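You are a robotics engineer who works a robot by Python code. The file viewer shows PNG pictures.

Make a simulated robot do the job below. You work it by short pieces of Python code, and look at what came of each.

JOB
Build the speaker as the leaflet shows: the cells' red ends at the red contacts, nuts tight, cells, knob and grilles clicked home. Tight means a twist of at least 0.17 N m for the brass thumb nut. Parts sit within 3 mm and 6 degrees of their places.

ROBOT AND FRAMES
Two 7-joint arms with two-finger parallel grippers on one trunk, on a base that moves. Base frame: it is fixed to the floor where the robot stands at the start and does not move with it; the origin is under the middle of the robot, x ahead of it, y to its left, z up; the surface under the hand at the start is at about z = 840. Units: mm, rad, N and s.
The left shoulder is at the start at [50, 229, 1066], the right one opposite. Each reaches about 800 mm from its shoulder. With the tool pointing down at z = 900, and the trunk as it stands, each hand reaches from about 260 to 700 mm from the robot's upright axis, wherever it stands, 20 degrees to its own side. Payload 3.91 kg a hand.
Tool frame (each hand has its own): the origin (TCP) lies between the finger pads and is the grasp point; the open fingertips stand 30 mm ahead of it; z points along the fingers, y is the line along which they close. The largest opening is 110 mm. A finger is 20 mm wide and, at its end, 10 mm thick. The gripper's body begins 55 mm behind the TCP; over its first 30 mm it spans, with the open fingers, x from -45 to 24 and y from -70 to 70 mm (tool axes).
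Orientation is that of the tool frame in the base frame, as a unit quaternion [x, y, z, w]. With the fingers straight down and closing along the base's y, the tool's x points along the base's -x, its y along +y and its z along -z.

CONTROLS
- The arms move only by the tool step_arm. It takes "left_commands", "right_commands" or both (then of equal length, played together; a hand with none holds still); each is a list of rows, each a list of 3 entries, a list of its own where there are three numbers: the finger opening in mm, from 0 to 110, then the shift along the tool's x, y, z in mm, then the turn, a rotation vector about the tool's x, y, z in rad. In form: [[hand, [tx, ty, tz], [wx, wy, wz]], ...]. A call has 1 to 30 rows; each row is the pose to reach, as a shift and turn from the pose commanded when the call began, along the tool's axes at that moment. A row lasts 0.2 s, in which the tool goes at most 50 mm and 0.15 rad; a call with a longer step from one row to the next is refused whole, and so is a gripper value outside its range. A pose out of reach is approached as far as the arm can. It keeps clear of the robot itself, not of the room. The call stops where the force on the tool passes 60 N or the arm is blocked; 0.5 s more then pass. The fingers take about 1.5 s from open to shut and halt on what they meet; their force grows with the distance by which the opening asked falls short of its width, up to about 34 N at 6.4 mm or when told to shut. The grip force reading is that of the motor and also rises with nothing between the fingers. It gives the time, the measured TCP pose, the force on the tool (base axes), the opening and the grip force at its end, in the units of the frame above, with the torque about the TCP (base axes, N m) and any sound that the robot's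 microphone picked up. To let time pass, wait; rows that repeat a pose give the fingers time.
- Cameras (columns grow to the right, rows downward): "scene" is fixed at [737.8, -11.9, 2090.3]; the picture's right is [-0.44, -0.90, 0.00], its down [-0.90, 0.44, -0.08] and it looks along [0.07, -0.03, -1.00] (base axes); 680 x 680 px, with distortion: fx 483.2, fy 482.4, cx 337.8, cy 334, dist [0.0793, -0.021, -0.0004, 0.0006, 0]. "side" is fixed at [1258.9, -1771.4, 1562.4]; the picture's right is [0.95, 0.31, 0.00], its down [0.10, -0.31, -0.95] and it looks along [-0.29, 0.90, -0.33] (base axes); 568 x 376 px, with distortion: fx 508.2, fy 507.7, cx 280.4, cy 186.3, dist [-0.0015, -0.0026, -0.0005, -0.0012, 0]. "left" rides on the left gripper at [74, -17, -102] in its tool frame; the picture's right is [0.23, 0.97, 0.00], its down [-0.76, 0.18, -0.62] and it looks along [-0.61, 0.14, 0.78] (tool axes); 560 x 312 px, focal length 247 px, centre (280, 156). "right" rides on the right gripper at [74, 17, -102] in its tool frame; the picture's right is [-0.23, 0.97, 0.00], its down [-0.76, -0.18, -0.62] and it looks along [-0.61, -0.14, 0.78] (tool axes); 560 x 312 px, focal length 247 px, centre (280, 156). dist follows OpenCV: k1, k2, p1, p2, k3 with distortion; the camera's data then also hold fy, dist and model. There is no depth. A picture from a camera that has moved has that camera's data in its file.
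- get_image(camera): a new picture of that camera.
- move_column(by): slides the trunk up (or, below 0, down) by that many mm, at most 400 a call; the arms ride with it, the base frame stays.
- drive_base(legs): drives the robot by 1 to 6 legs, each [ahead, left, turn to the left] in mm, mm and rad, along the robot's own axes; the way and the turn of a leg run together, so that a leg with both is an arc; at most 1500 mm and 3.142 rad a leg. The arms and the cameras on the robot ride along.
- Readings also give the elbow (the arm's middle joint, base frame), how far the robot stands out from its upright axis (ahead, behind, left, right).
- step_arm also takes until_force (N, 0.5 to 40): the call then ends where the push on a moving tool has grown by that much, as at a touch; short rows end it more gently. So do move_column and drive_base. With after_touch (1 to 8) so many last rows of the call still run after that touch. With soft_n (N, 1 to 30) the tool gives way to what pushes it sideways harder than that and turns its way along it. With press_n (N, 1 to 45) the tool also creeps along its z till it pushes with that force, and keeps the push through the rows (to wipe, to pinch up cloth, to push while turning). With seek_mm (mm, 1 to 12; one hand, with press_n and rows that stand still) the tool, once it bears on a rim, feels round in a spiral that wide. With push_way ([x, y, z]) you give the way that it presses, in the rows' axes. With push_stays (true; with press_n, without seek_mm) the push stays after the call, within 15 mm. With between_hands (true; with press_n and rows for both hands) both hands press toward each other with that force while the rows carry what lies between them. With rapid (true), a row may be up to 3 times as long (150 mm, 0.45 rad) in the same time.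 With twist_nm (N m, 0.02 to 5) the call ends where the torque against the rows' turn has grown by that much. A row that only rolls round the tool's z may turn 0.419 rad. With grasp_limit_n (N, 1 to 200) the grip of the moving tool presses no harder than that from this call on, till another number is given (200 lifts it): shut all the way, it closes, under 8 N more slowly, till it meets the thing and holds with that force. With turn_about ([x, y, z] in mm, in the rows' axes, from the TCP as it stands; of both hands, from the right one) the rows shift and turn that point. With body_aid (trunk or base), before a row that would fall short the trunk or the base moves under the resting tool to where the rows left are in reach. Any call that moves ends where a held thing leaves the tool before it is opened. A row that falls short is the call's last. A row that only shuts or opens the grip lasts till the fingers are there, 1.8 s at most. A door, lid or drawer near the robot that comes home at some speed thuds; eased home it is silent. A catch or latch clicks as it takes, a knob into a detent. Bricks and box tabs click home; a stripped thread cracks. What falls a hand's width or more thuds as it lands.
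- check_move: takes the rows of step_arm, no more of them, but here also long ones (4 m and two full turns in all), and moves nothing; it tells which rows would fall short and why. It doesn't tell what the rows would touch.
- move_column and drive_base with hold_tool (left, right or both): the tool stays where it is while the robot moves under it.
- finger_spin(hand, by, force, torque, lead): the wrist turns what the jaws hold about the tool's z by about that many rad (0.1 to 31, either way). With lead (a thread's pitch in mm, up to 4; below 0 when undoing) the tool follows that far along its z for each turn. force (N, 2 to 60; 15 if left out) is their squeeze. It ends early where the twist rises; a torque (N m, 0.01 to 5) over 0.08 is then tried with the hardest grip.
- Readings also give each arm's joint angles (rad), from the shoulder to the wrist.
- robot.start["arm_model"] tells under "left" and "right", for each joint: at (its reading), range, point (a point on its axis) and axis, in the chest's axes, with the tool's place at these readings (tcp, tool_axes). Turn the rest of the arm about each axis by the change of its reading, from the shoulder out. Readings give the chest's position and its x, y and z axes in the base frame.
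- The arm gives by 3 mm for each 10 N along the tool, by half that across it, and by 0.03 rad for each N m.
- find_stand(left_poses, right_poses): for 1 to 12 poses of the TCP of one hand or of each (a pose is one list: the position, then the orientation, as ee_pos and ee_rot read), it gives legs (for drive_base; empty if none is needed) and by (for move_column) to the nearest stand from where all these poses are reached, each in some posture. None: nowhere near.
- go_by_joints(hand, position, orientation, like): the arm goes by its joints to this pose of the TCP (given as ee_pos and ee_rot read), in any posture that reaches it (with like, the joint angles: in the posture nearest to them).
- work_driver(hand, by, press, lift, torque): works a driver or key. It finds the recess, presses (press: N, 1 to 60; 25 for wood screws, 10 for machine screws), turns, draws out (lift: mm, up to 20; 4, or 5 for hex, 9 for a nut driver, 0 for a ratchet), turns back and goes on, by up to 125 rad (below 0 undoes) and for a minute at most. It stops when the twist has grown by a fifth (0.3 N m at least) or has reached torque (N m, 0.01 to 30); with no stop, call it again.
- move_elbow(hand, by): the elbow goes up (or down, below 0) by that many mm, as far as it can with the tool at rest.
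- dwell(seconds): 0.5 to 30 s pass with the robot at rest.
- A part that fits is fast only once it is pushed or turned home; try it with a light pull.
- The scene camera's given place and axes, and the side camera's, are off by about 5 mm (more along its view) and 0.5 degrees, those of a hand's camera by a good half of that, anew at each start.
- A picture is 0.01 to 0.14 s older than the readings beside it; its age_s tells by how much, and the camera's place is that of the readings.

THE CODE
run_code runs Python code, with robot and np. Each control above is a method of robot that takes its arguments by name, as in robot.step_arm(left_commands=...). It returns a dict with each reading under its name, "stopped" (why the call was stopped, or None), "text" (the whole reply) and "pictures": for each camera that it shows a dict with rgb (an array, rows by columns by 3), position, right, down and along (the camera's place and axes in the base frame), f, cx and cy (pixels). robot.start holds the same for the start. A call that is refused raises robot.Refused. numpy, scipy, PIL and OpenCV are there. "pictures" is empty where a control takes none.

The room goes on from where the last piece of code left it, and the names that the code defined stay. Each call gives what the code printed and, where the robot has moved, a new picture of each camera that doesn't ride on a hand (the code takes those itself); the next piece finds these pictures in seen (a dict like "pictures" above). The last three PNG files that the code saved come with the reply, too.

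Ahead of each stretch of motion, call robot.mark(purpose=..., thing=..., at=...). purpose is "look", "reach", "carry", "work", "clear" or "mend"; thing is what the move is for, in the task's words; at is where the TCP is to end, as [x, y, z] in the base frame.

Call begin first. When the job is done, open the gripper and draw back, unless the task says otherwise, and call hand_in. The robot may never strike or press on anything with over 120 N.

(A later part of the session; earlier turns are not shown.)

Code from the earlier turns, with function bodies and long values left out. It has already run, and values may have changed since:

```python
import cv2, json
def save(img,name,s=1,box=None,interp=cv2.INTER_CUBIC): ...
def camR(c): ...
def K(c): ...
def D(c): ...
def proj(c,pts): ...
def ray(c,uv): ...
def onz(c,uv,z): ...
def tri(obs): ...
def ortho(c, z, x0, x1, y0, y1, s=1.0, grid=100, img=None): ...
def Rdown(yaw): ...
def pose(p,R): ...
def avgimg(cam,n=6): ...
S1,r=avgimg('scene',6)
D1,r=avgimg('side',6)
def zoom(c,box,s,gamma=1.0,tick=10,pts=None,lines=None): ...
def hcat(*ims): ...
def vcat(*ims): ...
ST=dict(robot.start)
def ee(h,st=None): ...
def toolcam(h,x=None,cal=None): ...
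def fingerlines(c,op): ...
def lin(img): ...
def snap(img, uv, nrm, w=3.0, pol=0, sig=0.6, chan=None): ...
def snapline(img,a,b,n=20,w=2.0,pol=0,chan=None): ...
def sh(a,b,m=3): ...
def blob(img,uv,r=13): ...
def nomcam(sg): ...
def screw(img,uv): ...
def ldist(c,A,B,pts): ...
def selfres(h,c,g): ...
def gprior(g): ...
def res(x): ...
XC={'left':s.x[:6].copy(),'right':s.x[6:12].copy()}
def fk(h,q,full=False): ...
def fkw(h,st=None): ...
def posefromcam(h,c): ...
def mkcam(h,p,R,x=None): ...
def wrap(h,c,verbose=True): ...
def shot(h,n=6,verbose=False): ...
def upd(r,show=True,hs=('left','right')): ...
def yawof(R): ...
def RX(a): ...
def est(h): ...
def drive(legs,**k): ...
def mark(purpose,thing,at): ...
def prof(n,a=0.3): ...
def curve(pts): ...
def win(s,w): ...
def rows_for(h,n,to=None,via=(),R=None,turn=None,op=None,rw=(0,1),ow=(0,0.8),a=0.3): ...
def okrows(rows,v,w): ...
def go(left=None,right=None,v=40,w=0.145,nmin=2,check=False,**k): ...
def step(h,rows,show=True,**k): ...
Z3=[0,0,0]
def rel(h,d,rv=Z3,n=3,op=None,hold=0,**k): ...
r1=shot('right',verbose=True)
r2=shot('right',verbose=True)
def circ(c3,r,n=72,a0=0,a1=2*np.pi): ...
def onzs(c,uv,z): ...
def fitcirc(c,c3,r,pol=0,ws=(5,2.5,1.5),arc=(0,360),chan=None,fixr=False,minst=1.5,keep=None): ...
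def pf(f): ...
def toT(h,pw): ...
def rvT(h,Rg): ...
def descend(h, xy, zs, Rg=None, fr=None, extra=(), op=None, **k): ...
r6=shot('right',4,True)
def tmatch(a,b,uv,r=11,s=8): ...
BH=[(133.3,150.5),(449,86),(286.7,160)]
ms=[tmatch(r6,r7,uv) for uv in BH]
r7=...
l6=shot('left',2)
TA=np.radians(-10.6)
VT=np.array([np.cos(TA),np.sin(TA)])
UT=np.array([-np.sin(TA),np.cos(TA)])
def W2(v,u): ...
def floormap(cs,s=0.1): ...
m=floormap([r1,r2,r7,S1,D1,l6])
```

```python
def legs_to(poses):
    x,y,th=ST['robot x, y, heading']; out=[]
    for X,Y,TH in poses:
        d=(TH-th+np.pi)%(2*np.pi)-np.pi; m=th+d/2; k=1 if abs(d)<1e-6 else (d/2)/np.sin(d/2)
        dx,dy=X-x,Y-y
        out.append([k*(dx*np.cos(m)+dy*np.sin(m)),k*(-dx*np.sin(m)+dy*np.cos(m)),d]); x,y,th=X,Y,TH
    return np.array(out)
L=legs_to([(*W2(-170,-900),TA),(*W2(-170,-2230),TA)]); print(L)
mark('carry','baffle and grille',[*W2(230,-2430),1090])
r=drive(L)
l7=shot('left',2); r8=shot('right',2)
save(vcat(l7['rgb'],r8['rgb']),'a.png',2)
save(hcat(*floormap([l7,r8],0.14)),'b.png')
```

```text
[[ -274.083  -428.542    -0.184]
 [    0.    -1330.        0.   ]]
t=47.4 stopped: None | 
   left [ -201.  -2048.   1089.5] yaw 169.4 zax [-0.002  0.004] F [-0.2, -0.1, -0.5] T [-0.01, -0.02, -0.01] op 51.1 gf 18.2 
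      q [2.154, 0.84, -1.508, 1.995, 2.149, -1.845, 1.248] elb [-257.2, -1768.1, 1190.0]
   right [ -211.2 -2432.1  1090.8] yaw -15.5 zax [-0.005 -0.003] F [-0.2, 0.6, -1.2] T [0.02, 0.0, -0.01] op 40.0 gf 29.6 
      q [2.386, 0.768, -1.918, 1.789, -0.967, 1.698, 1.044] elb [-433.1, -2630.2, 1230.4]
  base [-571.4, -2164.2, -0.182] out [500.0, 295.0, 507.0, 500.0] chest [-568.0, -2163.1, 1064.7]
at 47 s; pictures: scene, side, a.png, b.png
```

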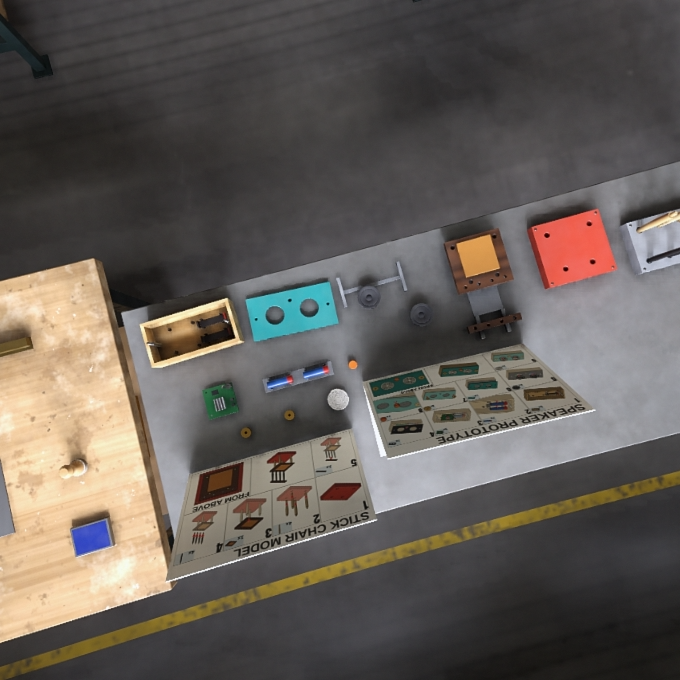

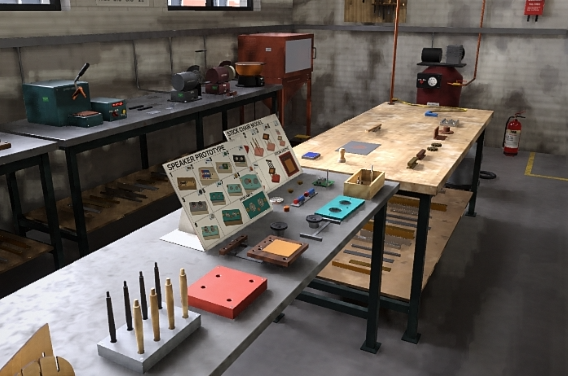

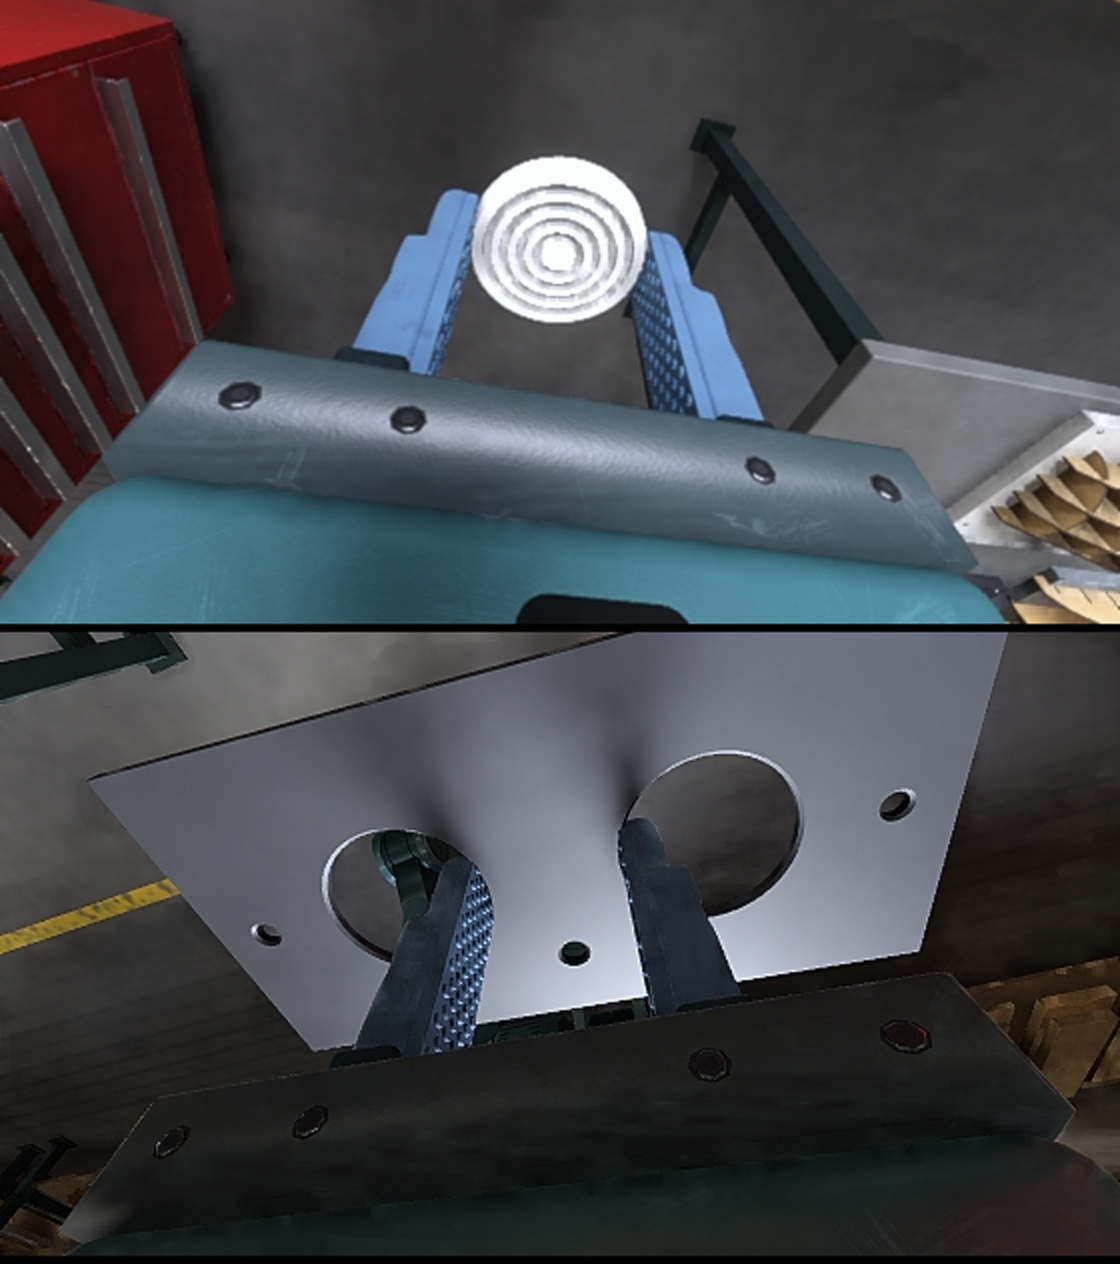

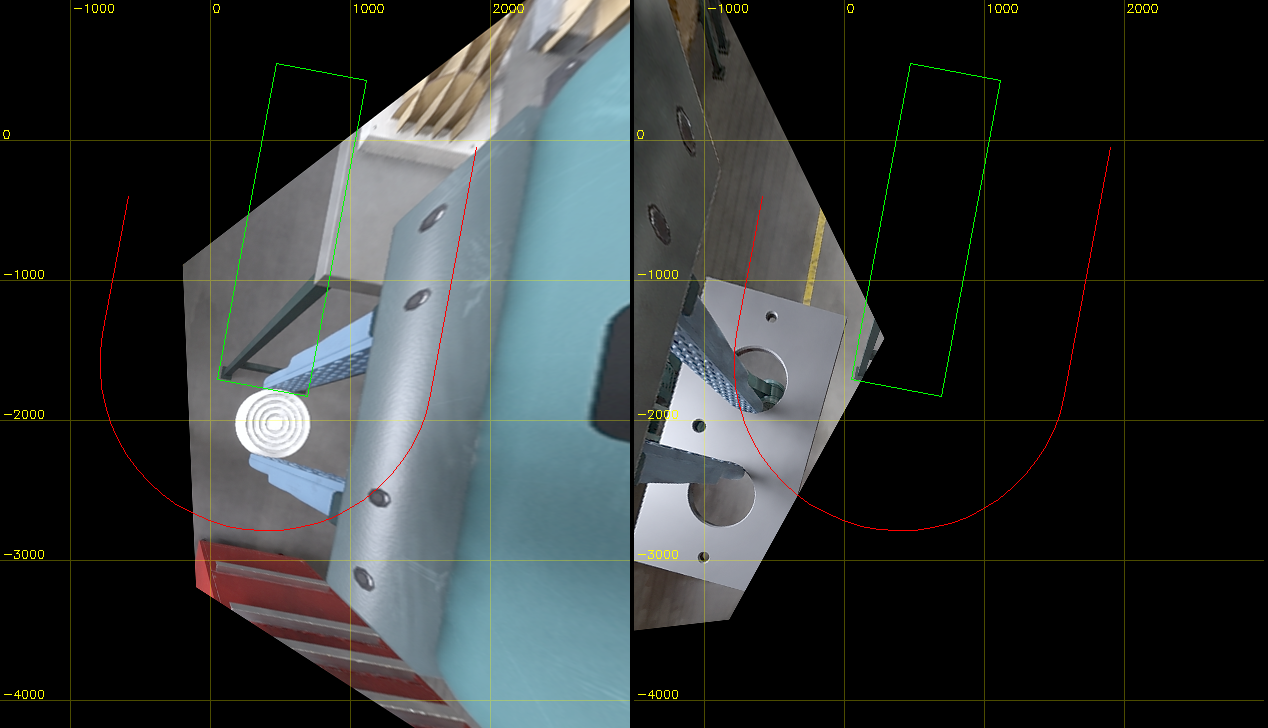

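```python
def vu(p): return np.array([p[:2]@VT,p[:2]@UT,*p[2:]])
for n,uv,zs in [('cab bl',(87,10),(0,100,150)),('cab br',(117,149),(0,100,150)),('caster',(91,19),(0,50)),('caster2',(114,128),(0,50)),('handle1',(62,40),(250,350)),('handle2',(9,60),(450,550)),('cab right edge',(20,268),(600,700,800)),('side edge',(0,34),(400,500)),('bench corner',(437,180),(840,))]:
    print(n,[np.round(vu(onz(l7,uv,z))) for z in zs])
print('red in r2',[np.round(vu(onz(r2,(28,301),z))) for z in (400,600,700)])
print(vu(np.array(ST['robot x, y, heading'])),vu(np.array(ST['right_elbow'])),vu(np.array(ST['left_elbow'])))
save(hcat(zoom(l7,(0,0,160,312),3,gamma=0.7,tick=20),zoom(r2,(0,230,100,312),6,gamma=0.6,tick=20)),'a.png')
```

```text
cab bl [array([  445., -2815.,     0.]), array([  416., -2752.,   100.]), array([  402., -2721.,   150.])]
cab br [array([ 1195., -2819.,     0.]), array([ 1104., -2756.,   100.]), array([ 1058., -2725.,   150.])]
caster [array([  478., -2806.,     0.]), array([  462., -2775.,    50.])]
caster2 [array([ 1040., -2810.,     0.]), array([ 1001., -2779.,    50.])]
handle1 [array([  494., -2768.,   250.]), array([  452., -2693.,   350.])]
handle2 [array([  506., -2787.,   450.]), array([  451., -2691.,   550.])]
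cab right edge [array([ 1509., -3017.,   600.]), array([ 1272., -2857.,   700.]), array([ 1035., -2697.,   800.])]
side edge [array([  454., -2829.,   400.]), array([  410., -2733.,   500.])]
bench corner [array([  367., -1683.,   840.])]
red in r2 [array([  389., -3542.,   400.]), array([  403., -2830.,   600.]), array([  410., -2474.,   700.])]
[ -163.542 -2232.378    -0.182] [   58.12  -2664.986  1230.4  ] [   72.433 -1785.24   1190.   ]
at 47 s; pictures: a.png
```

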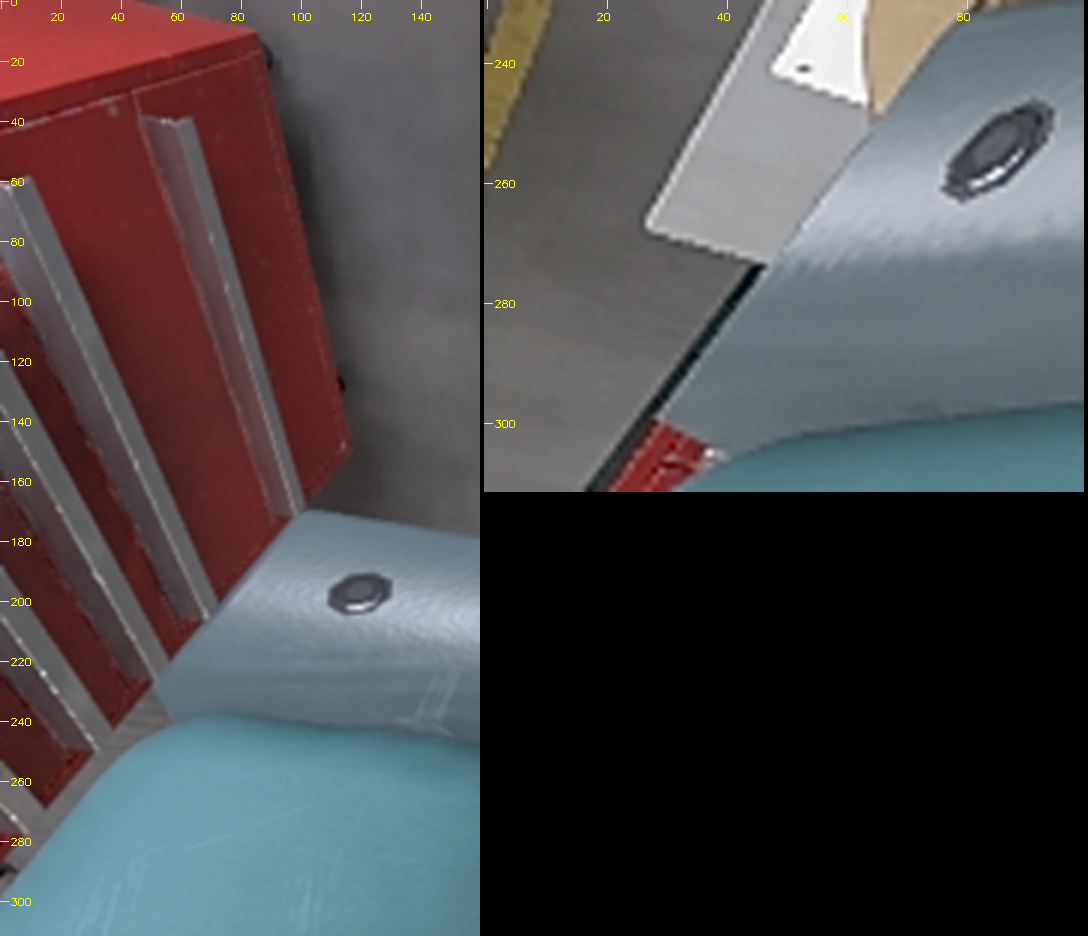

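```python
L=legs_to([(*W2(-20,-2080),TA),(*W2(1000,-2080),TA)]); print(L)
mark('carry','baffle and grille',[*W2(1400,-2280),1090])
r=drive(L)
print(vu(np.array(ST['robot x, y, heading'])))
l8=shot('left',2); r9=shot('right',2)
save(vcat(l8['rgb'],r9['rgb']),'a.png',2)
```

```text
[[ 143.771  152.163   -0.003]
 [1020.       0.       0.   ]]
t=54.1 stopped: None | 
   left [  976.6 -2118.7  1089.5] yaw 169.4 zax [-0.002  0.004] F [-0.2, -0.4, 0.4] T [-0.01, 0.0, 0.02] op 51.1 gf 18.1 
      q [2.154, 0.838, -1.508, 1.993, 2.149, -1.845, 1.248] elb [918.7, -1838.5, 1185.1]
   right [  965.6 -2501.4  1090.5] yaw -15.5 zax [-0.005 -0.003] F [0.5, -0.6, -1.4] T [0.0, -0.01, 0.0] op 40.0 gf 29.7 
      q [2.386, 0.768, -1.918, 1.789, -0.965, 1.698, 1.044] elb [743.8, -2693.4, 1231.9]
  base [608.1, -2232.4, -0.186] out [501.0, 295.0, 506.0, 500.0] chest [608.8, -2232.5, 1065.3]
[ 1008.376 -2082.444    -0.186]
at 54 s; pictures: scene, side, a.png
```

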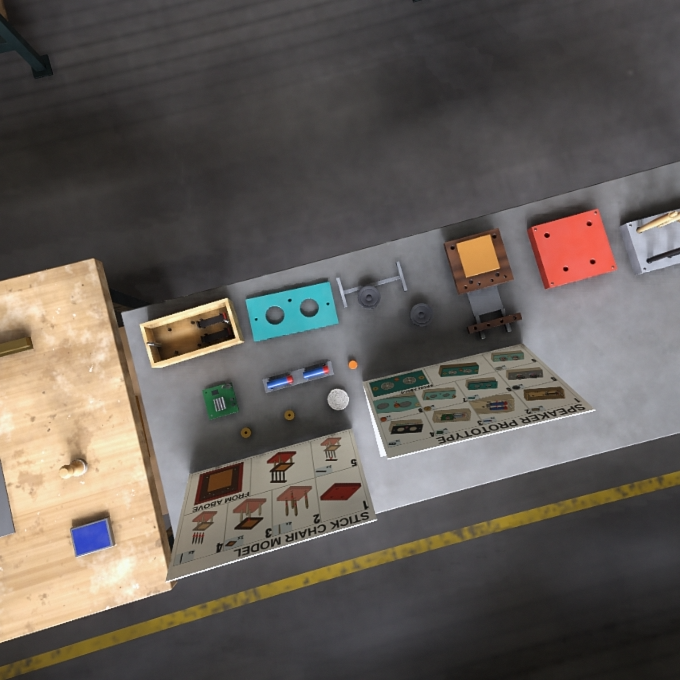

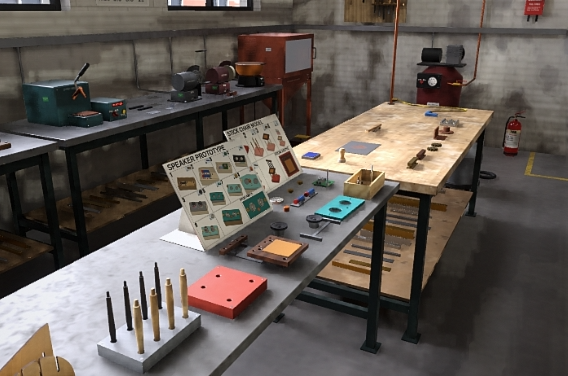

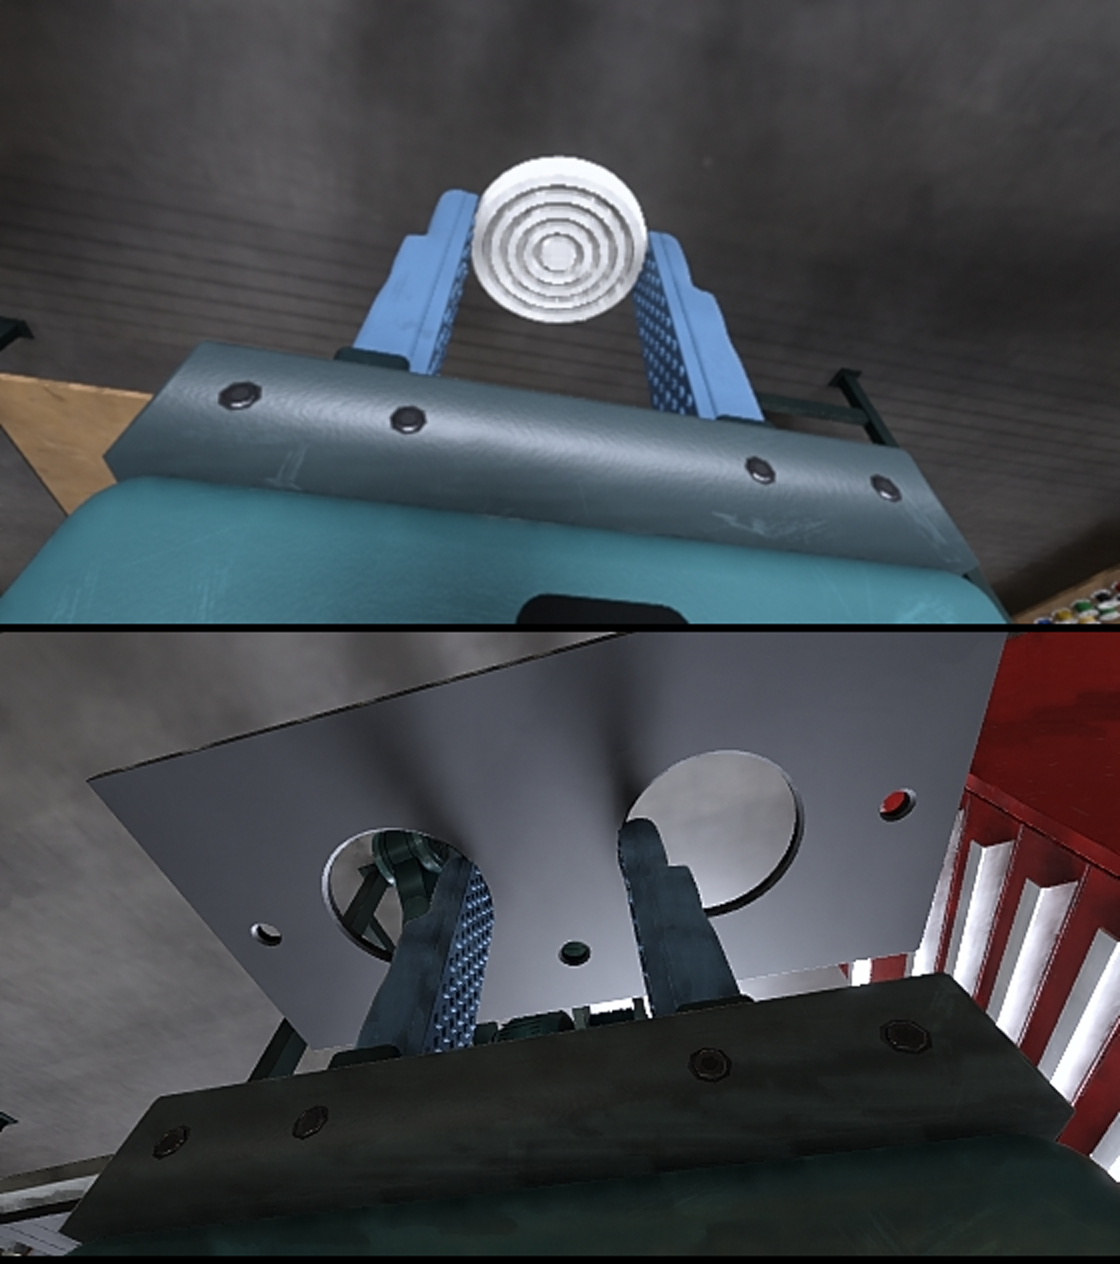

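```python
print([np.round(vu(onz(l8,uv,z))) for uv,z in [((422,187),0),((10,165),0),((0,188),850),((0,188),200)]], np.round(vu(onz(S1,(42,76),0))))
S2,_=avgimg('scene',8); D2,_=avgimg('side',8)
def rect(c,q,w=1260,h=900):
    Hm=cv2.getPerspectiveTransform(np.float32(q),np.float32([[0,0],[w,0],[w,h],[0,h]]))
    im=cv2.warpPerspective(c['rgb'],Hm,(w,h),flags=cv2.INTER_LANCZOS4).astype(np.float32)
    return np.clip(im*1.6,0,255).astype(np.uint8)
save(rect(S2,[(594,409.5),(387,457.5),(363,381.5),(521,344)]),'a.png')
save(ortho(S2,850,620,1120,-330,450,1.6,grid=50),'b.png')
save(hcat(zoom(S2,(135,290,250,372),7,gamma=0.7),zoom(D2,(305,160,392,205),7,gamma=0.8)),'c.png')
```

```text
[array([2247., -684.,    0.]), array([ 2652., -3354.,     0.]), array([ 1742., -2379.,   850.]), array([ 2628., -3245.,   200.])] [2311. 1024.    0.]
at 54 s; pictures: a.png, b.png, c.png
```

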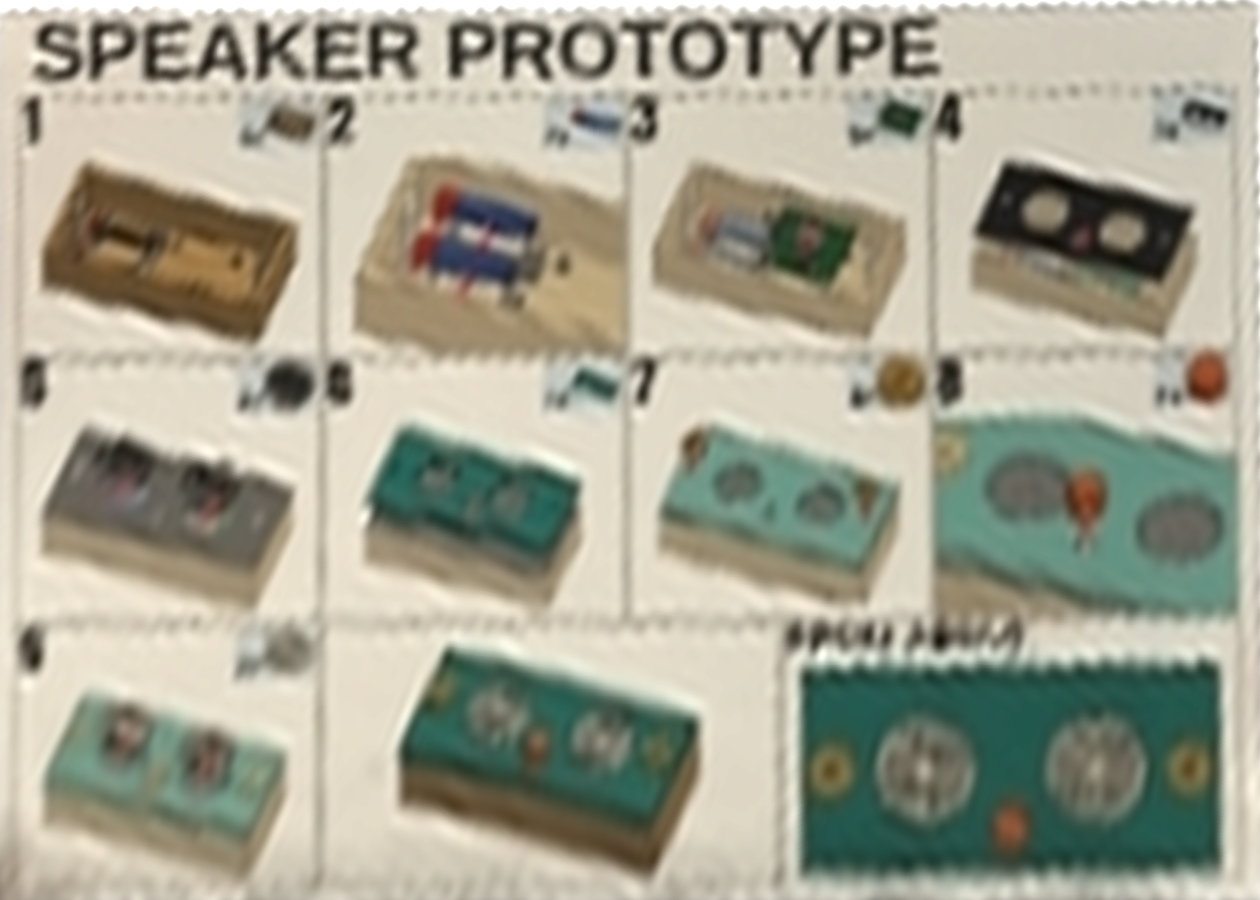

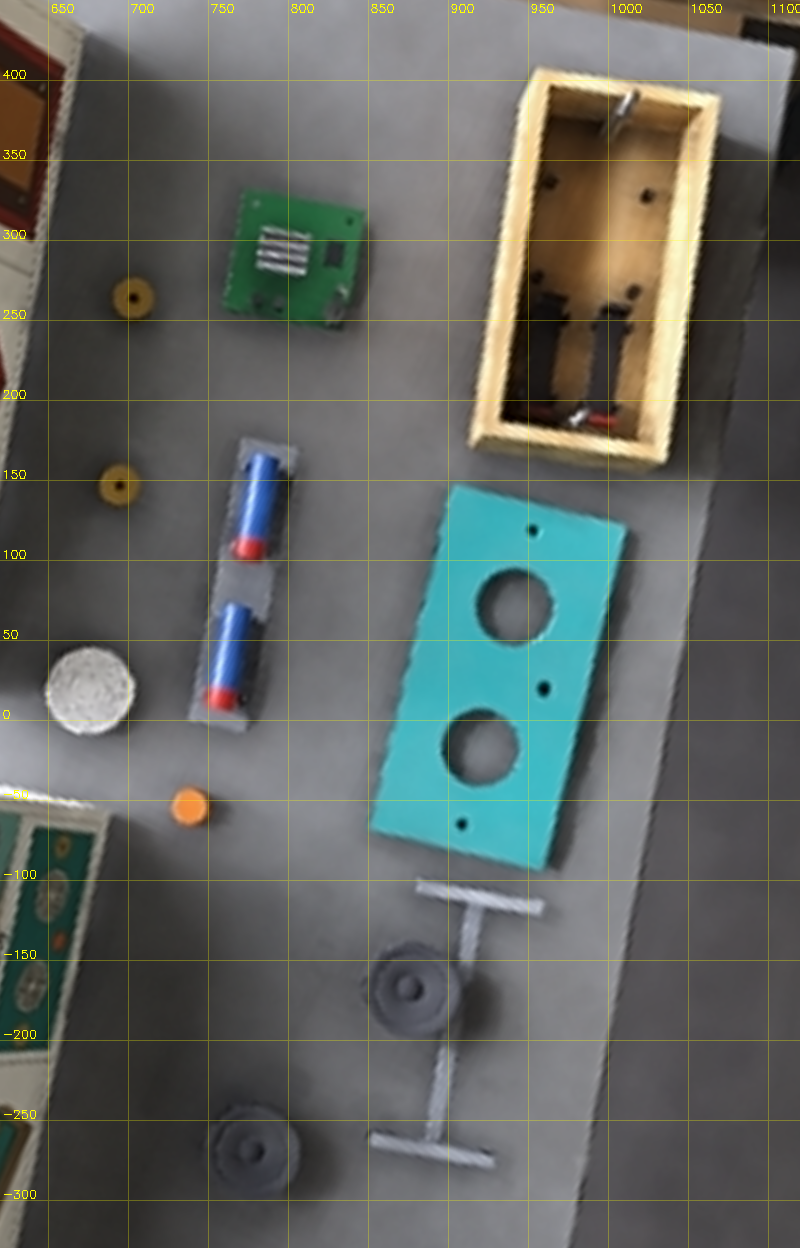

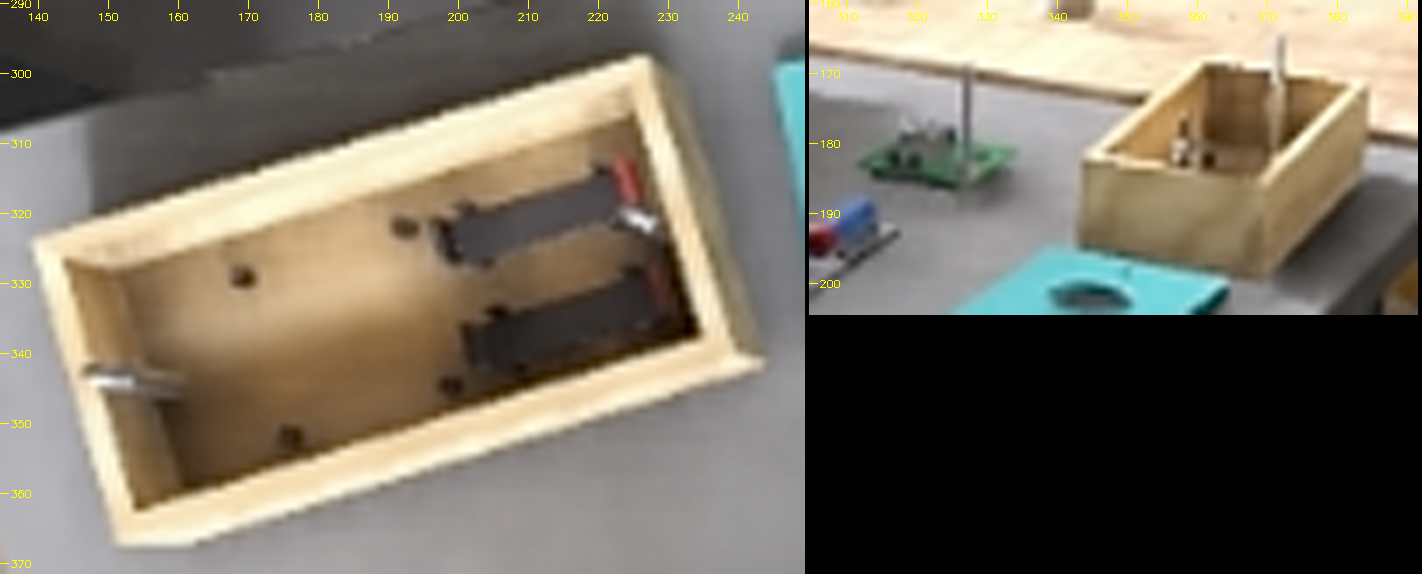

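```python
L=legs_to([(*W2(1508,-1582),TA+np.pi/2),(*W2(1490,-250),TA+np.pi/2)]); print(L)
mark('carry','baffle and grille',[1055,434,1090])
r=drive(L)
if r['stopped'] is None:
    L=legs_to([(1292,55,np.radians(148))]); print(L)
    r=drive(L)
l9=shot('left',4,True); r10=shot('right',4,True)
save(vcat(l9['rgb'],r10['rgb']),'a.png',2)
```

```text
[[ 785.558    1.035    1.572]
 [1332.      18.       0.   ]]
t=64.5 stopped: None | cut short: leg 1
   left [1295.3 -149.2 1088.8] yaw -100.2 zax [-0.002 -0.001] F [-1.1, -0.5, 0.1] T [-0.02, -0.03, 0.0] op 51.1 gf 18.2 
      q [2.154, 0.84, -1.508, 1.993, 2.149, -1.845, 1.248] elb [1013.8, -207.6, 1187.0]
   right [1678.  -157.8 1089.1] yaw 74.6 zax [ 0.002 -0.003] F [0.3, 0.0, -1.0] T [-0.02, 0.01, -0.04] op 40.0 gf 30.2 
      q [2.386, 0.768, -1.918, 1.789, -0.965, 1.698, 1.044] elb [1876.2, -378.3, 1231.8]
  base [1409.9, -516.5, 1.396] out [501.0, 295.0, 506.0, 500.0] chest [1411.2, -516.9, 1066.0]
[[ 604.962 -132.3      1.187]]
t=68.3 stopped: None | cut short: leg 1
   left [ 905.9   86.  1089.4] yaw -31.8 zax [-0.001 -0.002] F [-0.6, 0.0, -0.7] T [0.01, 0.01, 0.01] op 51.1 gf 18.5 
      q [2.155, 0.84, -1.508, 1.995, 2.149, -1.845, 1.248] elb [859.1, -197.1, 1192.4]
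   right [1056.2  440.5 1090.8] yaw 143.2 zax [0.003 0.003] F [-0.2, 0.0, -2.0] T [-0.01, 0.02, 0.0] op 40.0 gf 30.1 
      q [2.386, 0.768, -1.918, 1.789, -0.967, 1.698, 1.044] elb [1331.7, 540.6, 1233.6]
  base [1294.0, 56.0, 2.588] out [500.0, 295.0, 506.0, 500.0] chest [1290.8, 59.5, 1065.1]
left ee [ 905.9   86.  1089.4] cam-ee [-0.441 -0.568  0.913] [0.001 0.001 0.001] fk-ee [ 0.404 -0.615  0.418] [ 0.001 -0.001 -0.002]
right ee [1056.2  440.5 1090.8] cam-ee [-0.16  -1.247  1.331] [-0.003 -0.002 -0.003] fk-ee [-1.243 -0.79  -0.412] [-0.002 -0.001 -0.   ]
at 68 s; pictures: scene, side, a.png
```

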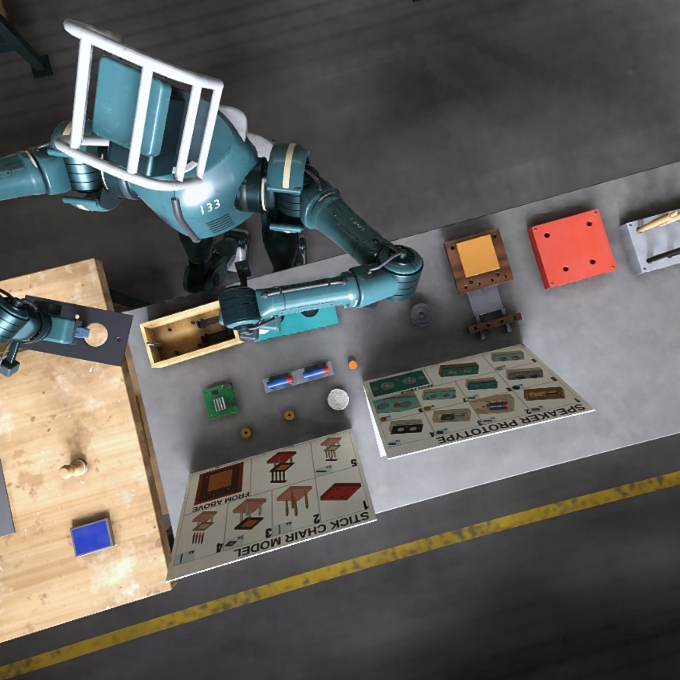

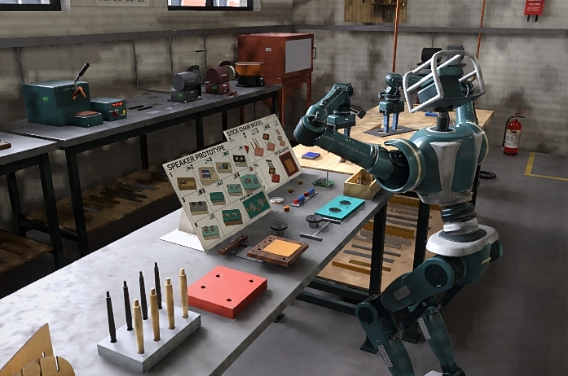

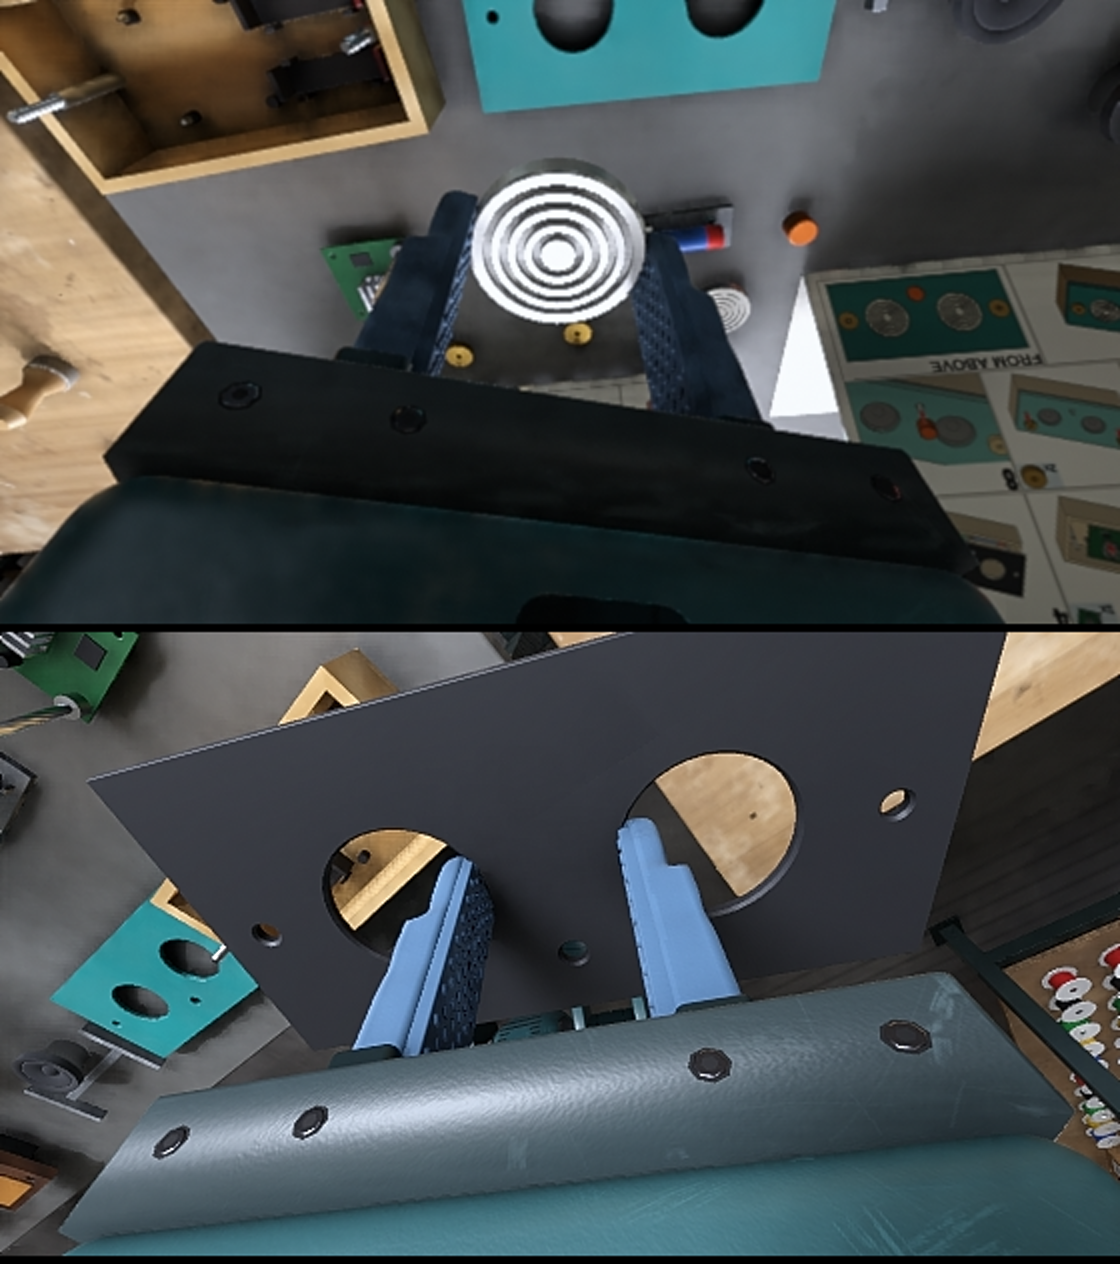

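```python
mark('carry','grille',[795,-108,874])
r=go(left=dict(to=[795,-108,885],via=[[797,-105,1000]],R=RX(np.radians(-100)),rw=(0,0.8)),right=dict(to=[1150,560,1070],R=RX(np.radians(171))))
if r['stopped'] is None and abs(r['left_force'][2])<3:
    r=descend('left',[795,-108],[880,877,875.5,874.5,873.5,872.5,871.5,870.5],until_force=2.5)
l10=shot('left',4,True)
save(l10['rgb'],'a.png',2)
# finger outline from the start picture
tc=toolcam('right',XC['right'])
for uv in [(371.7,82),(381,78),(390,79),(397,84),(409,99.5),(423,99.5),(444,121),(487,161),(451,168)]:
    d=ray(tc,uv); o=tc['position']; q=o+d*(9.6-o[0])/d[0]; print(uv,'thick %.1f z %.1f'%(q[1]-55,q[2]))
```

```text
t=71.5 stopped: None | left joints allow a turn about the tool's z of: [2.269, -3.665] ; right joints allow a turn about the tool's z of: [2.793, -3.316]
   left [ 794.4 -107.7  886.8] yaw -100.0 zax [0.003 0.003] F [0.5, -0.3, -0.6] T [0.02, -0.02, 0.0] op 51.1 gf 18.1 
      q [1.635, 1.587, -1.597, 2.119, 1.593, -1.602, -0.658] elb [951.6, -364.1, 1067.6]
   right [1149.5  559.2 1069.6] yaw 170.8 zax [-0.004 -0.004] F [2.0, -0.3, -0.9] T [0.01, -0.04, 0.01] op 40.0 gf 30.0 
      q [2.374, 1.182, -1.913, 1.827, -1.173, 1.887, 0.265] elb [1432.8, 571.3, 1155.5]
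t=73.0 stopped: stopped in row 5 (left hand): the force on the tool changed by as much as was asked; the commanded pose now lies on the row's line, as far along as the tool got | left joints allow a turn about the tool's z of: [2.269, -3.665] ; stopped in row 5 (left hand): the force on the tool changed by as much as was asked; the commanded pose now lies on the row's line, as far along as the tool got
   left [ 795.9 -108.4  874. ] yaw -100.0 zax [0.003 0.003] F [0.5, -0.3, 0.6] T [0.0, 0.01, -0.03] op 51.1 gf 18.0 
      q [1.609, 1.588, -1.614, 2.122, 1.571, -1.567, -0.654] elb [951.2, -365.8, 1062.4]
left ee [ 795.9 -108.4  874. ] cam-ee [-0.823  2.413 -0.37 ] [-0.001  0.001  0.004] fk-ee [-0.453  0.579  0.091] [-0.001  0.     0.002]
(371.7, 82) thick -0.2 z 29.1
(381, 78) thick 5.3 z 31.4
(390, 79) thick 8.8 z 27.9
(397, 84) thick 9.8 z 20.8
(409, 99.5) thick 8.8 z 3.8
(423, 99.5) thick 13.7 z 1.5
(444, 121) thick 13.4 z -16.7
(487, 161) thick 13.9 z -40.5
(451, 168) thick 3.5 z -41.0
at 73 s; pictures: scene, side, a.png
```

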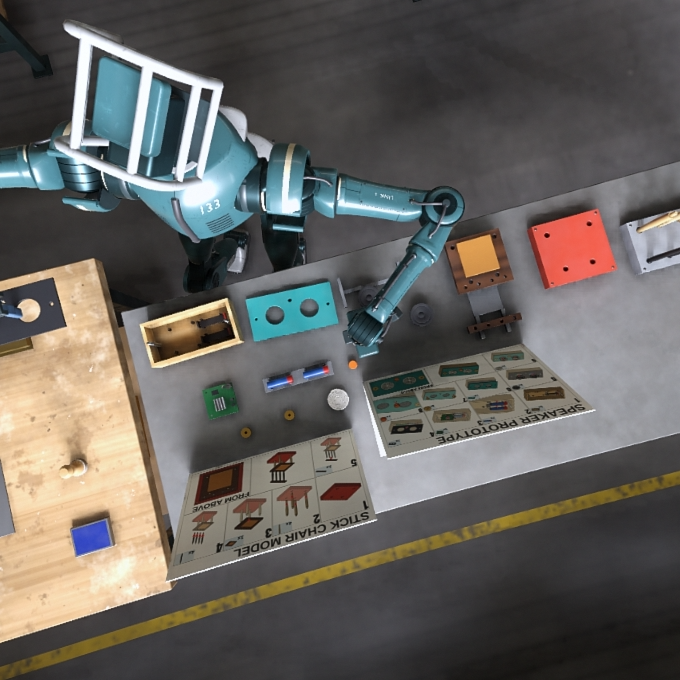

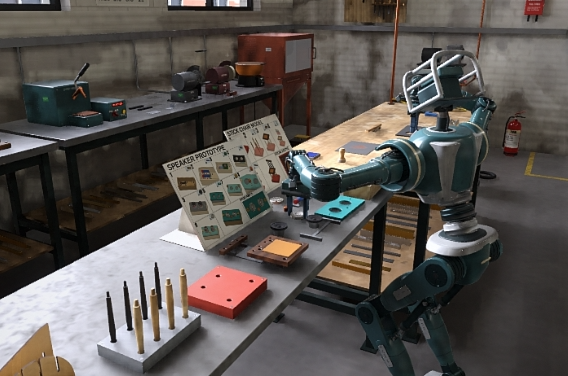

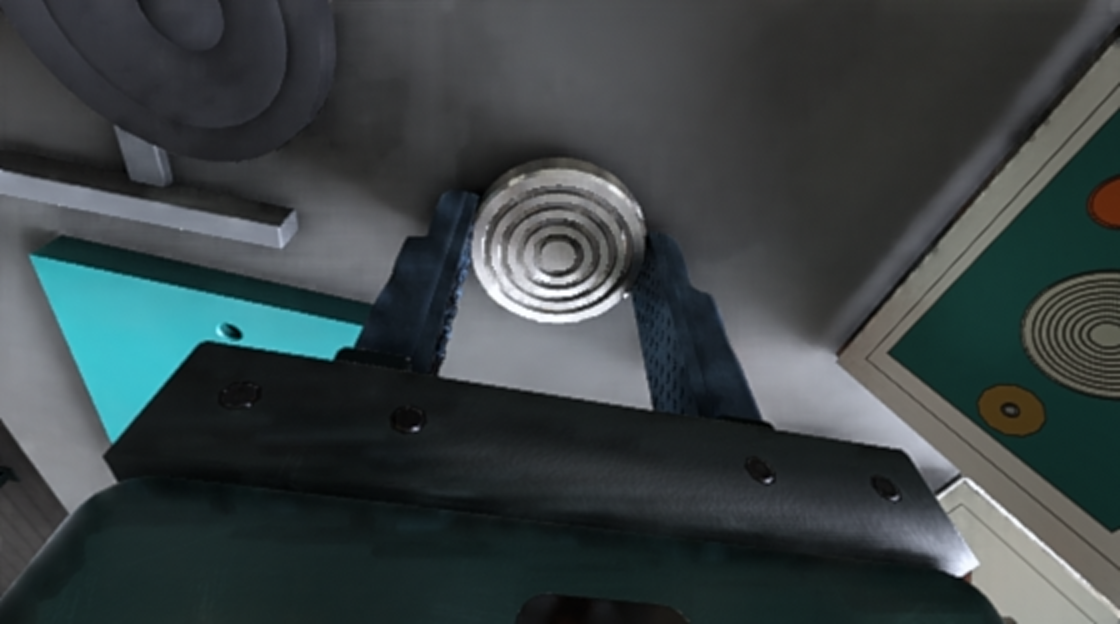

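```python
mark('clear','grille',[795,-108,915])
r=step('left',[[62,Z3,Z3]],show=False)
mark('reach','cell',[762,39,882])
r=go(left=dict(to=[762,39,915],via=[[795,-108,935],[768,15,935]],R=RX(np.radians(-100.3)),op=40,ow=(0.25,1)),v=35)
l11=shot('left',6,True)
save(zoom(l11,(0,0,560,240),2.5,tick=20,gamma=0.8),'a.png')
save(zoom(l11,(200,30,360,200),6,gamma=0.8),'b.png')
```

```text
t=76.1 stopped: None | left joints allow a turn about the tool's z of: [2.443, -3.316]
   left [763.1  39.9 913.6] yaw -100.3 zax [-0.001 -0.006] F [-0.4, 0.6, 0.1] T [0.01, 0.01, -0.01] op 39.9 gf 0.0 
      q [1.658, 1.077, -1.555, 1.861, 1.637, -1.655, -0.408] elb [849.9, -244.6, 1081.5]
left ee [763.1  39.9 913.6] cam-ee [-1.985 -0.159  0.316] [ 0.001 -0.001  0.002] fk-ee [-0.57  -0.917  0.231] [-0.001 -0.002  0.001]
at 76 s; pictures: scene, side, a.png, b.png
```

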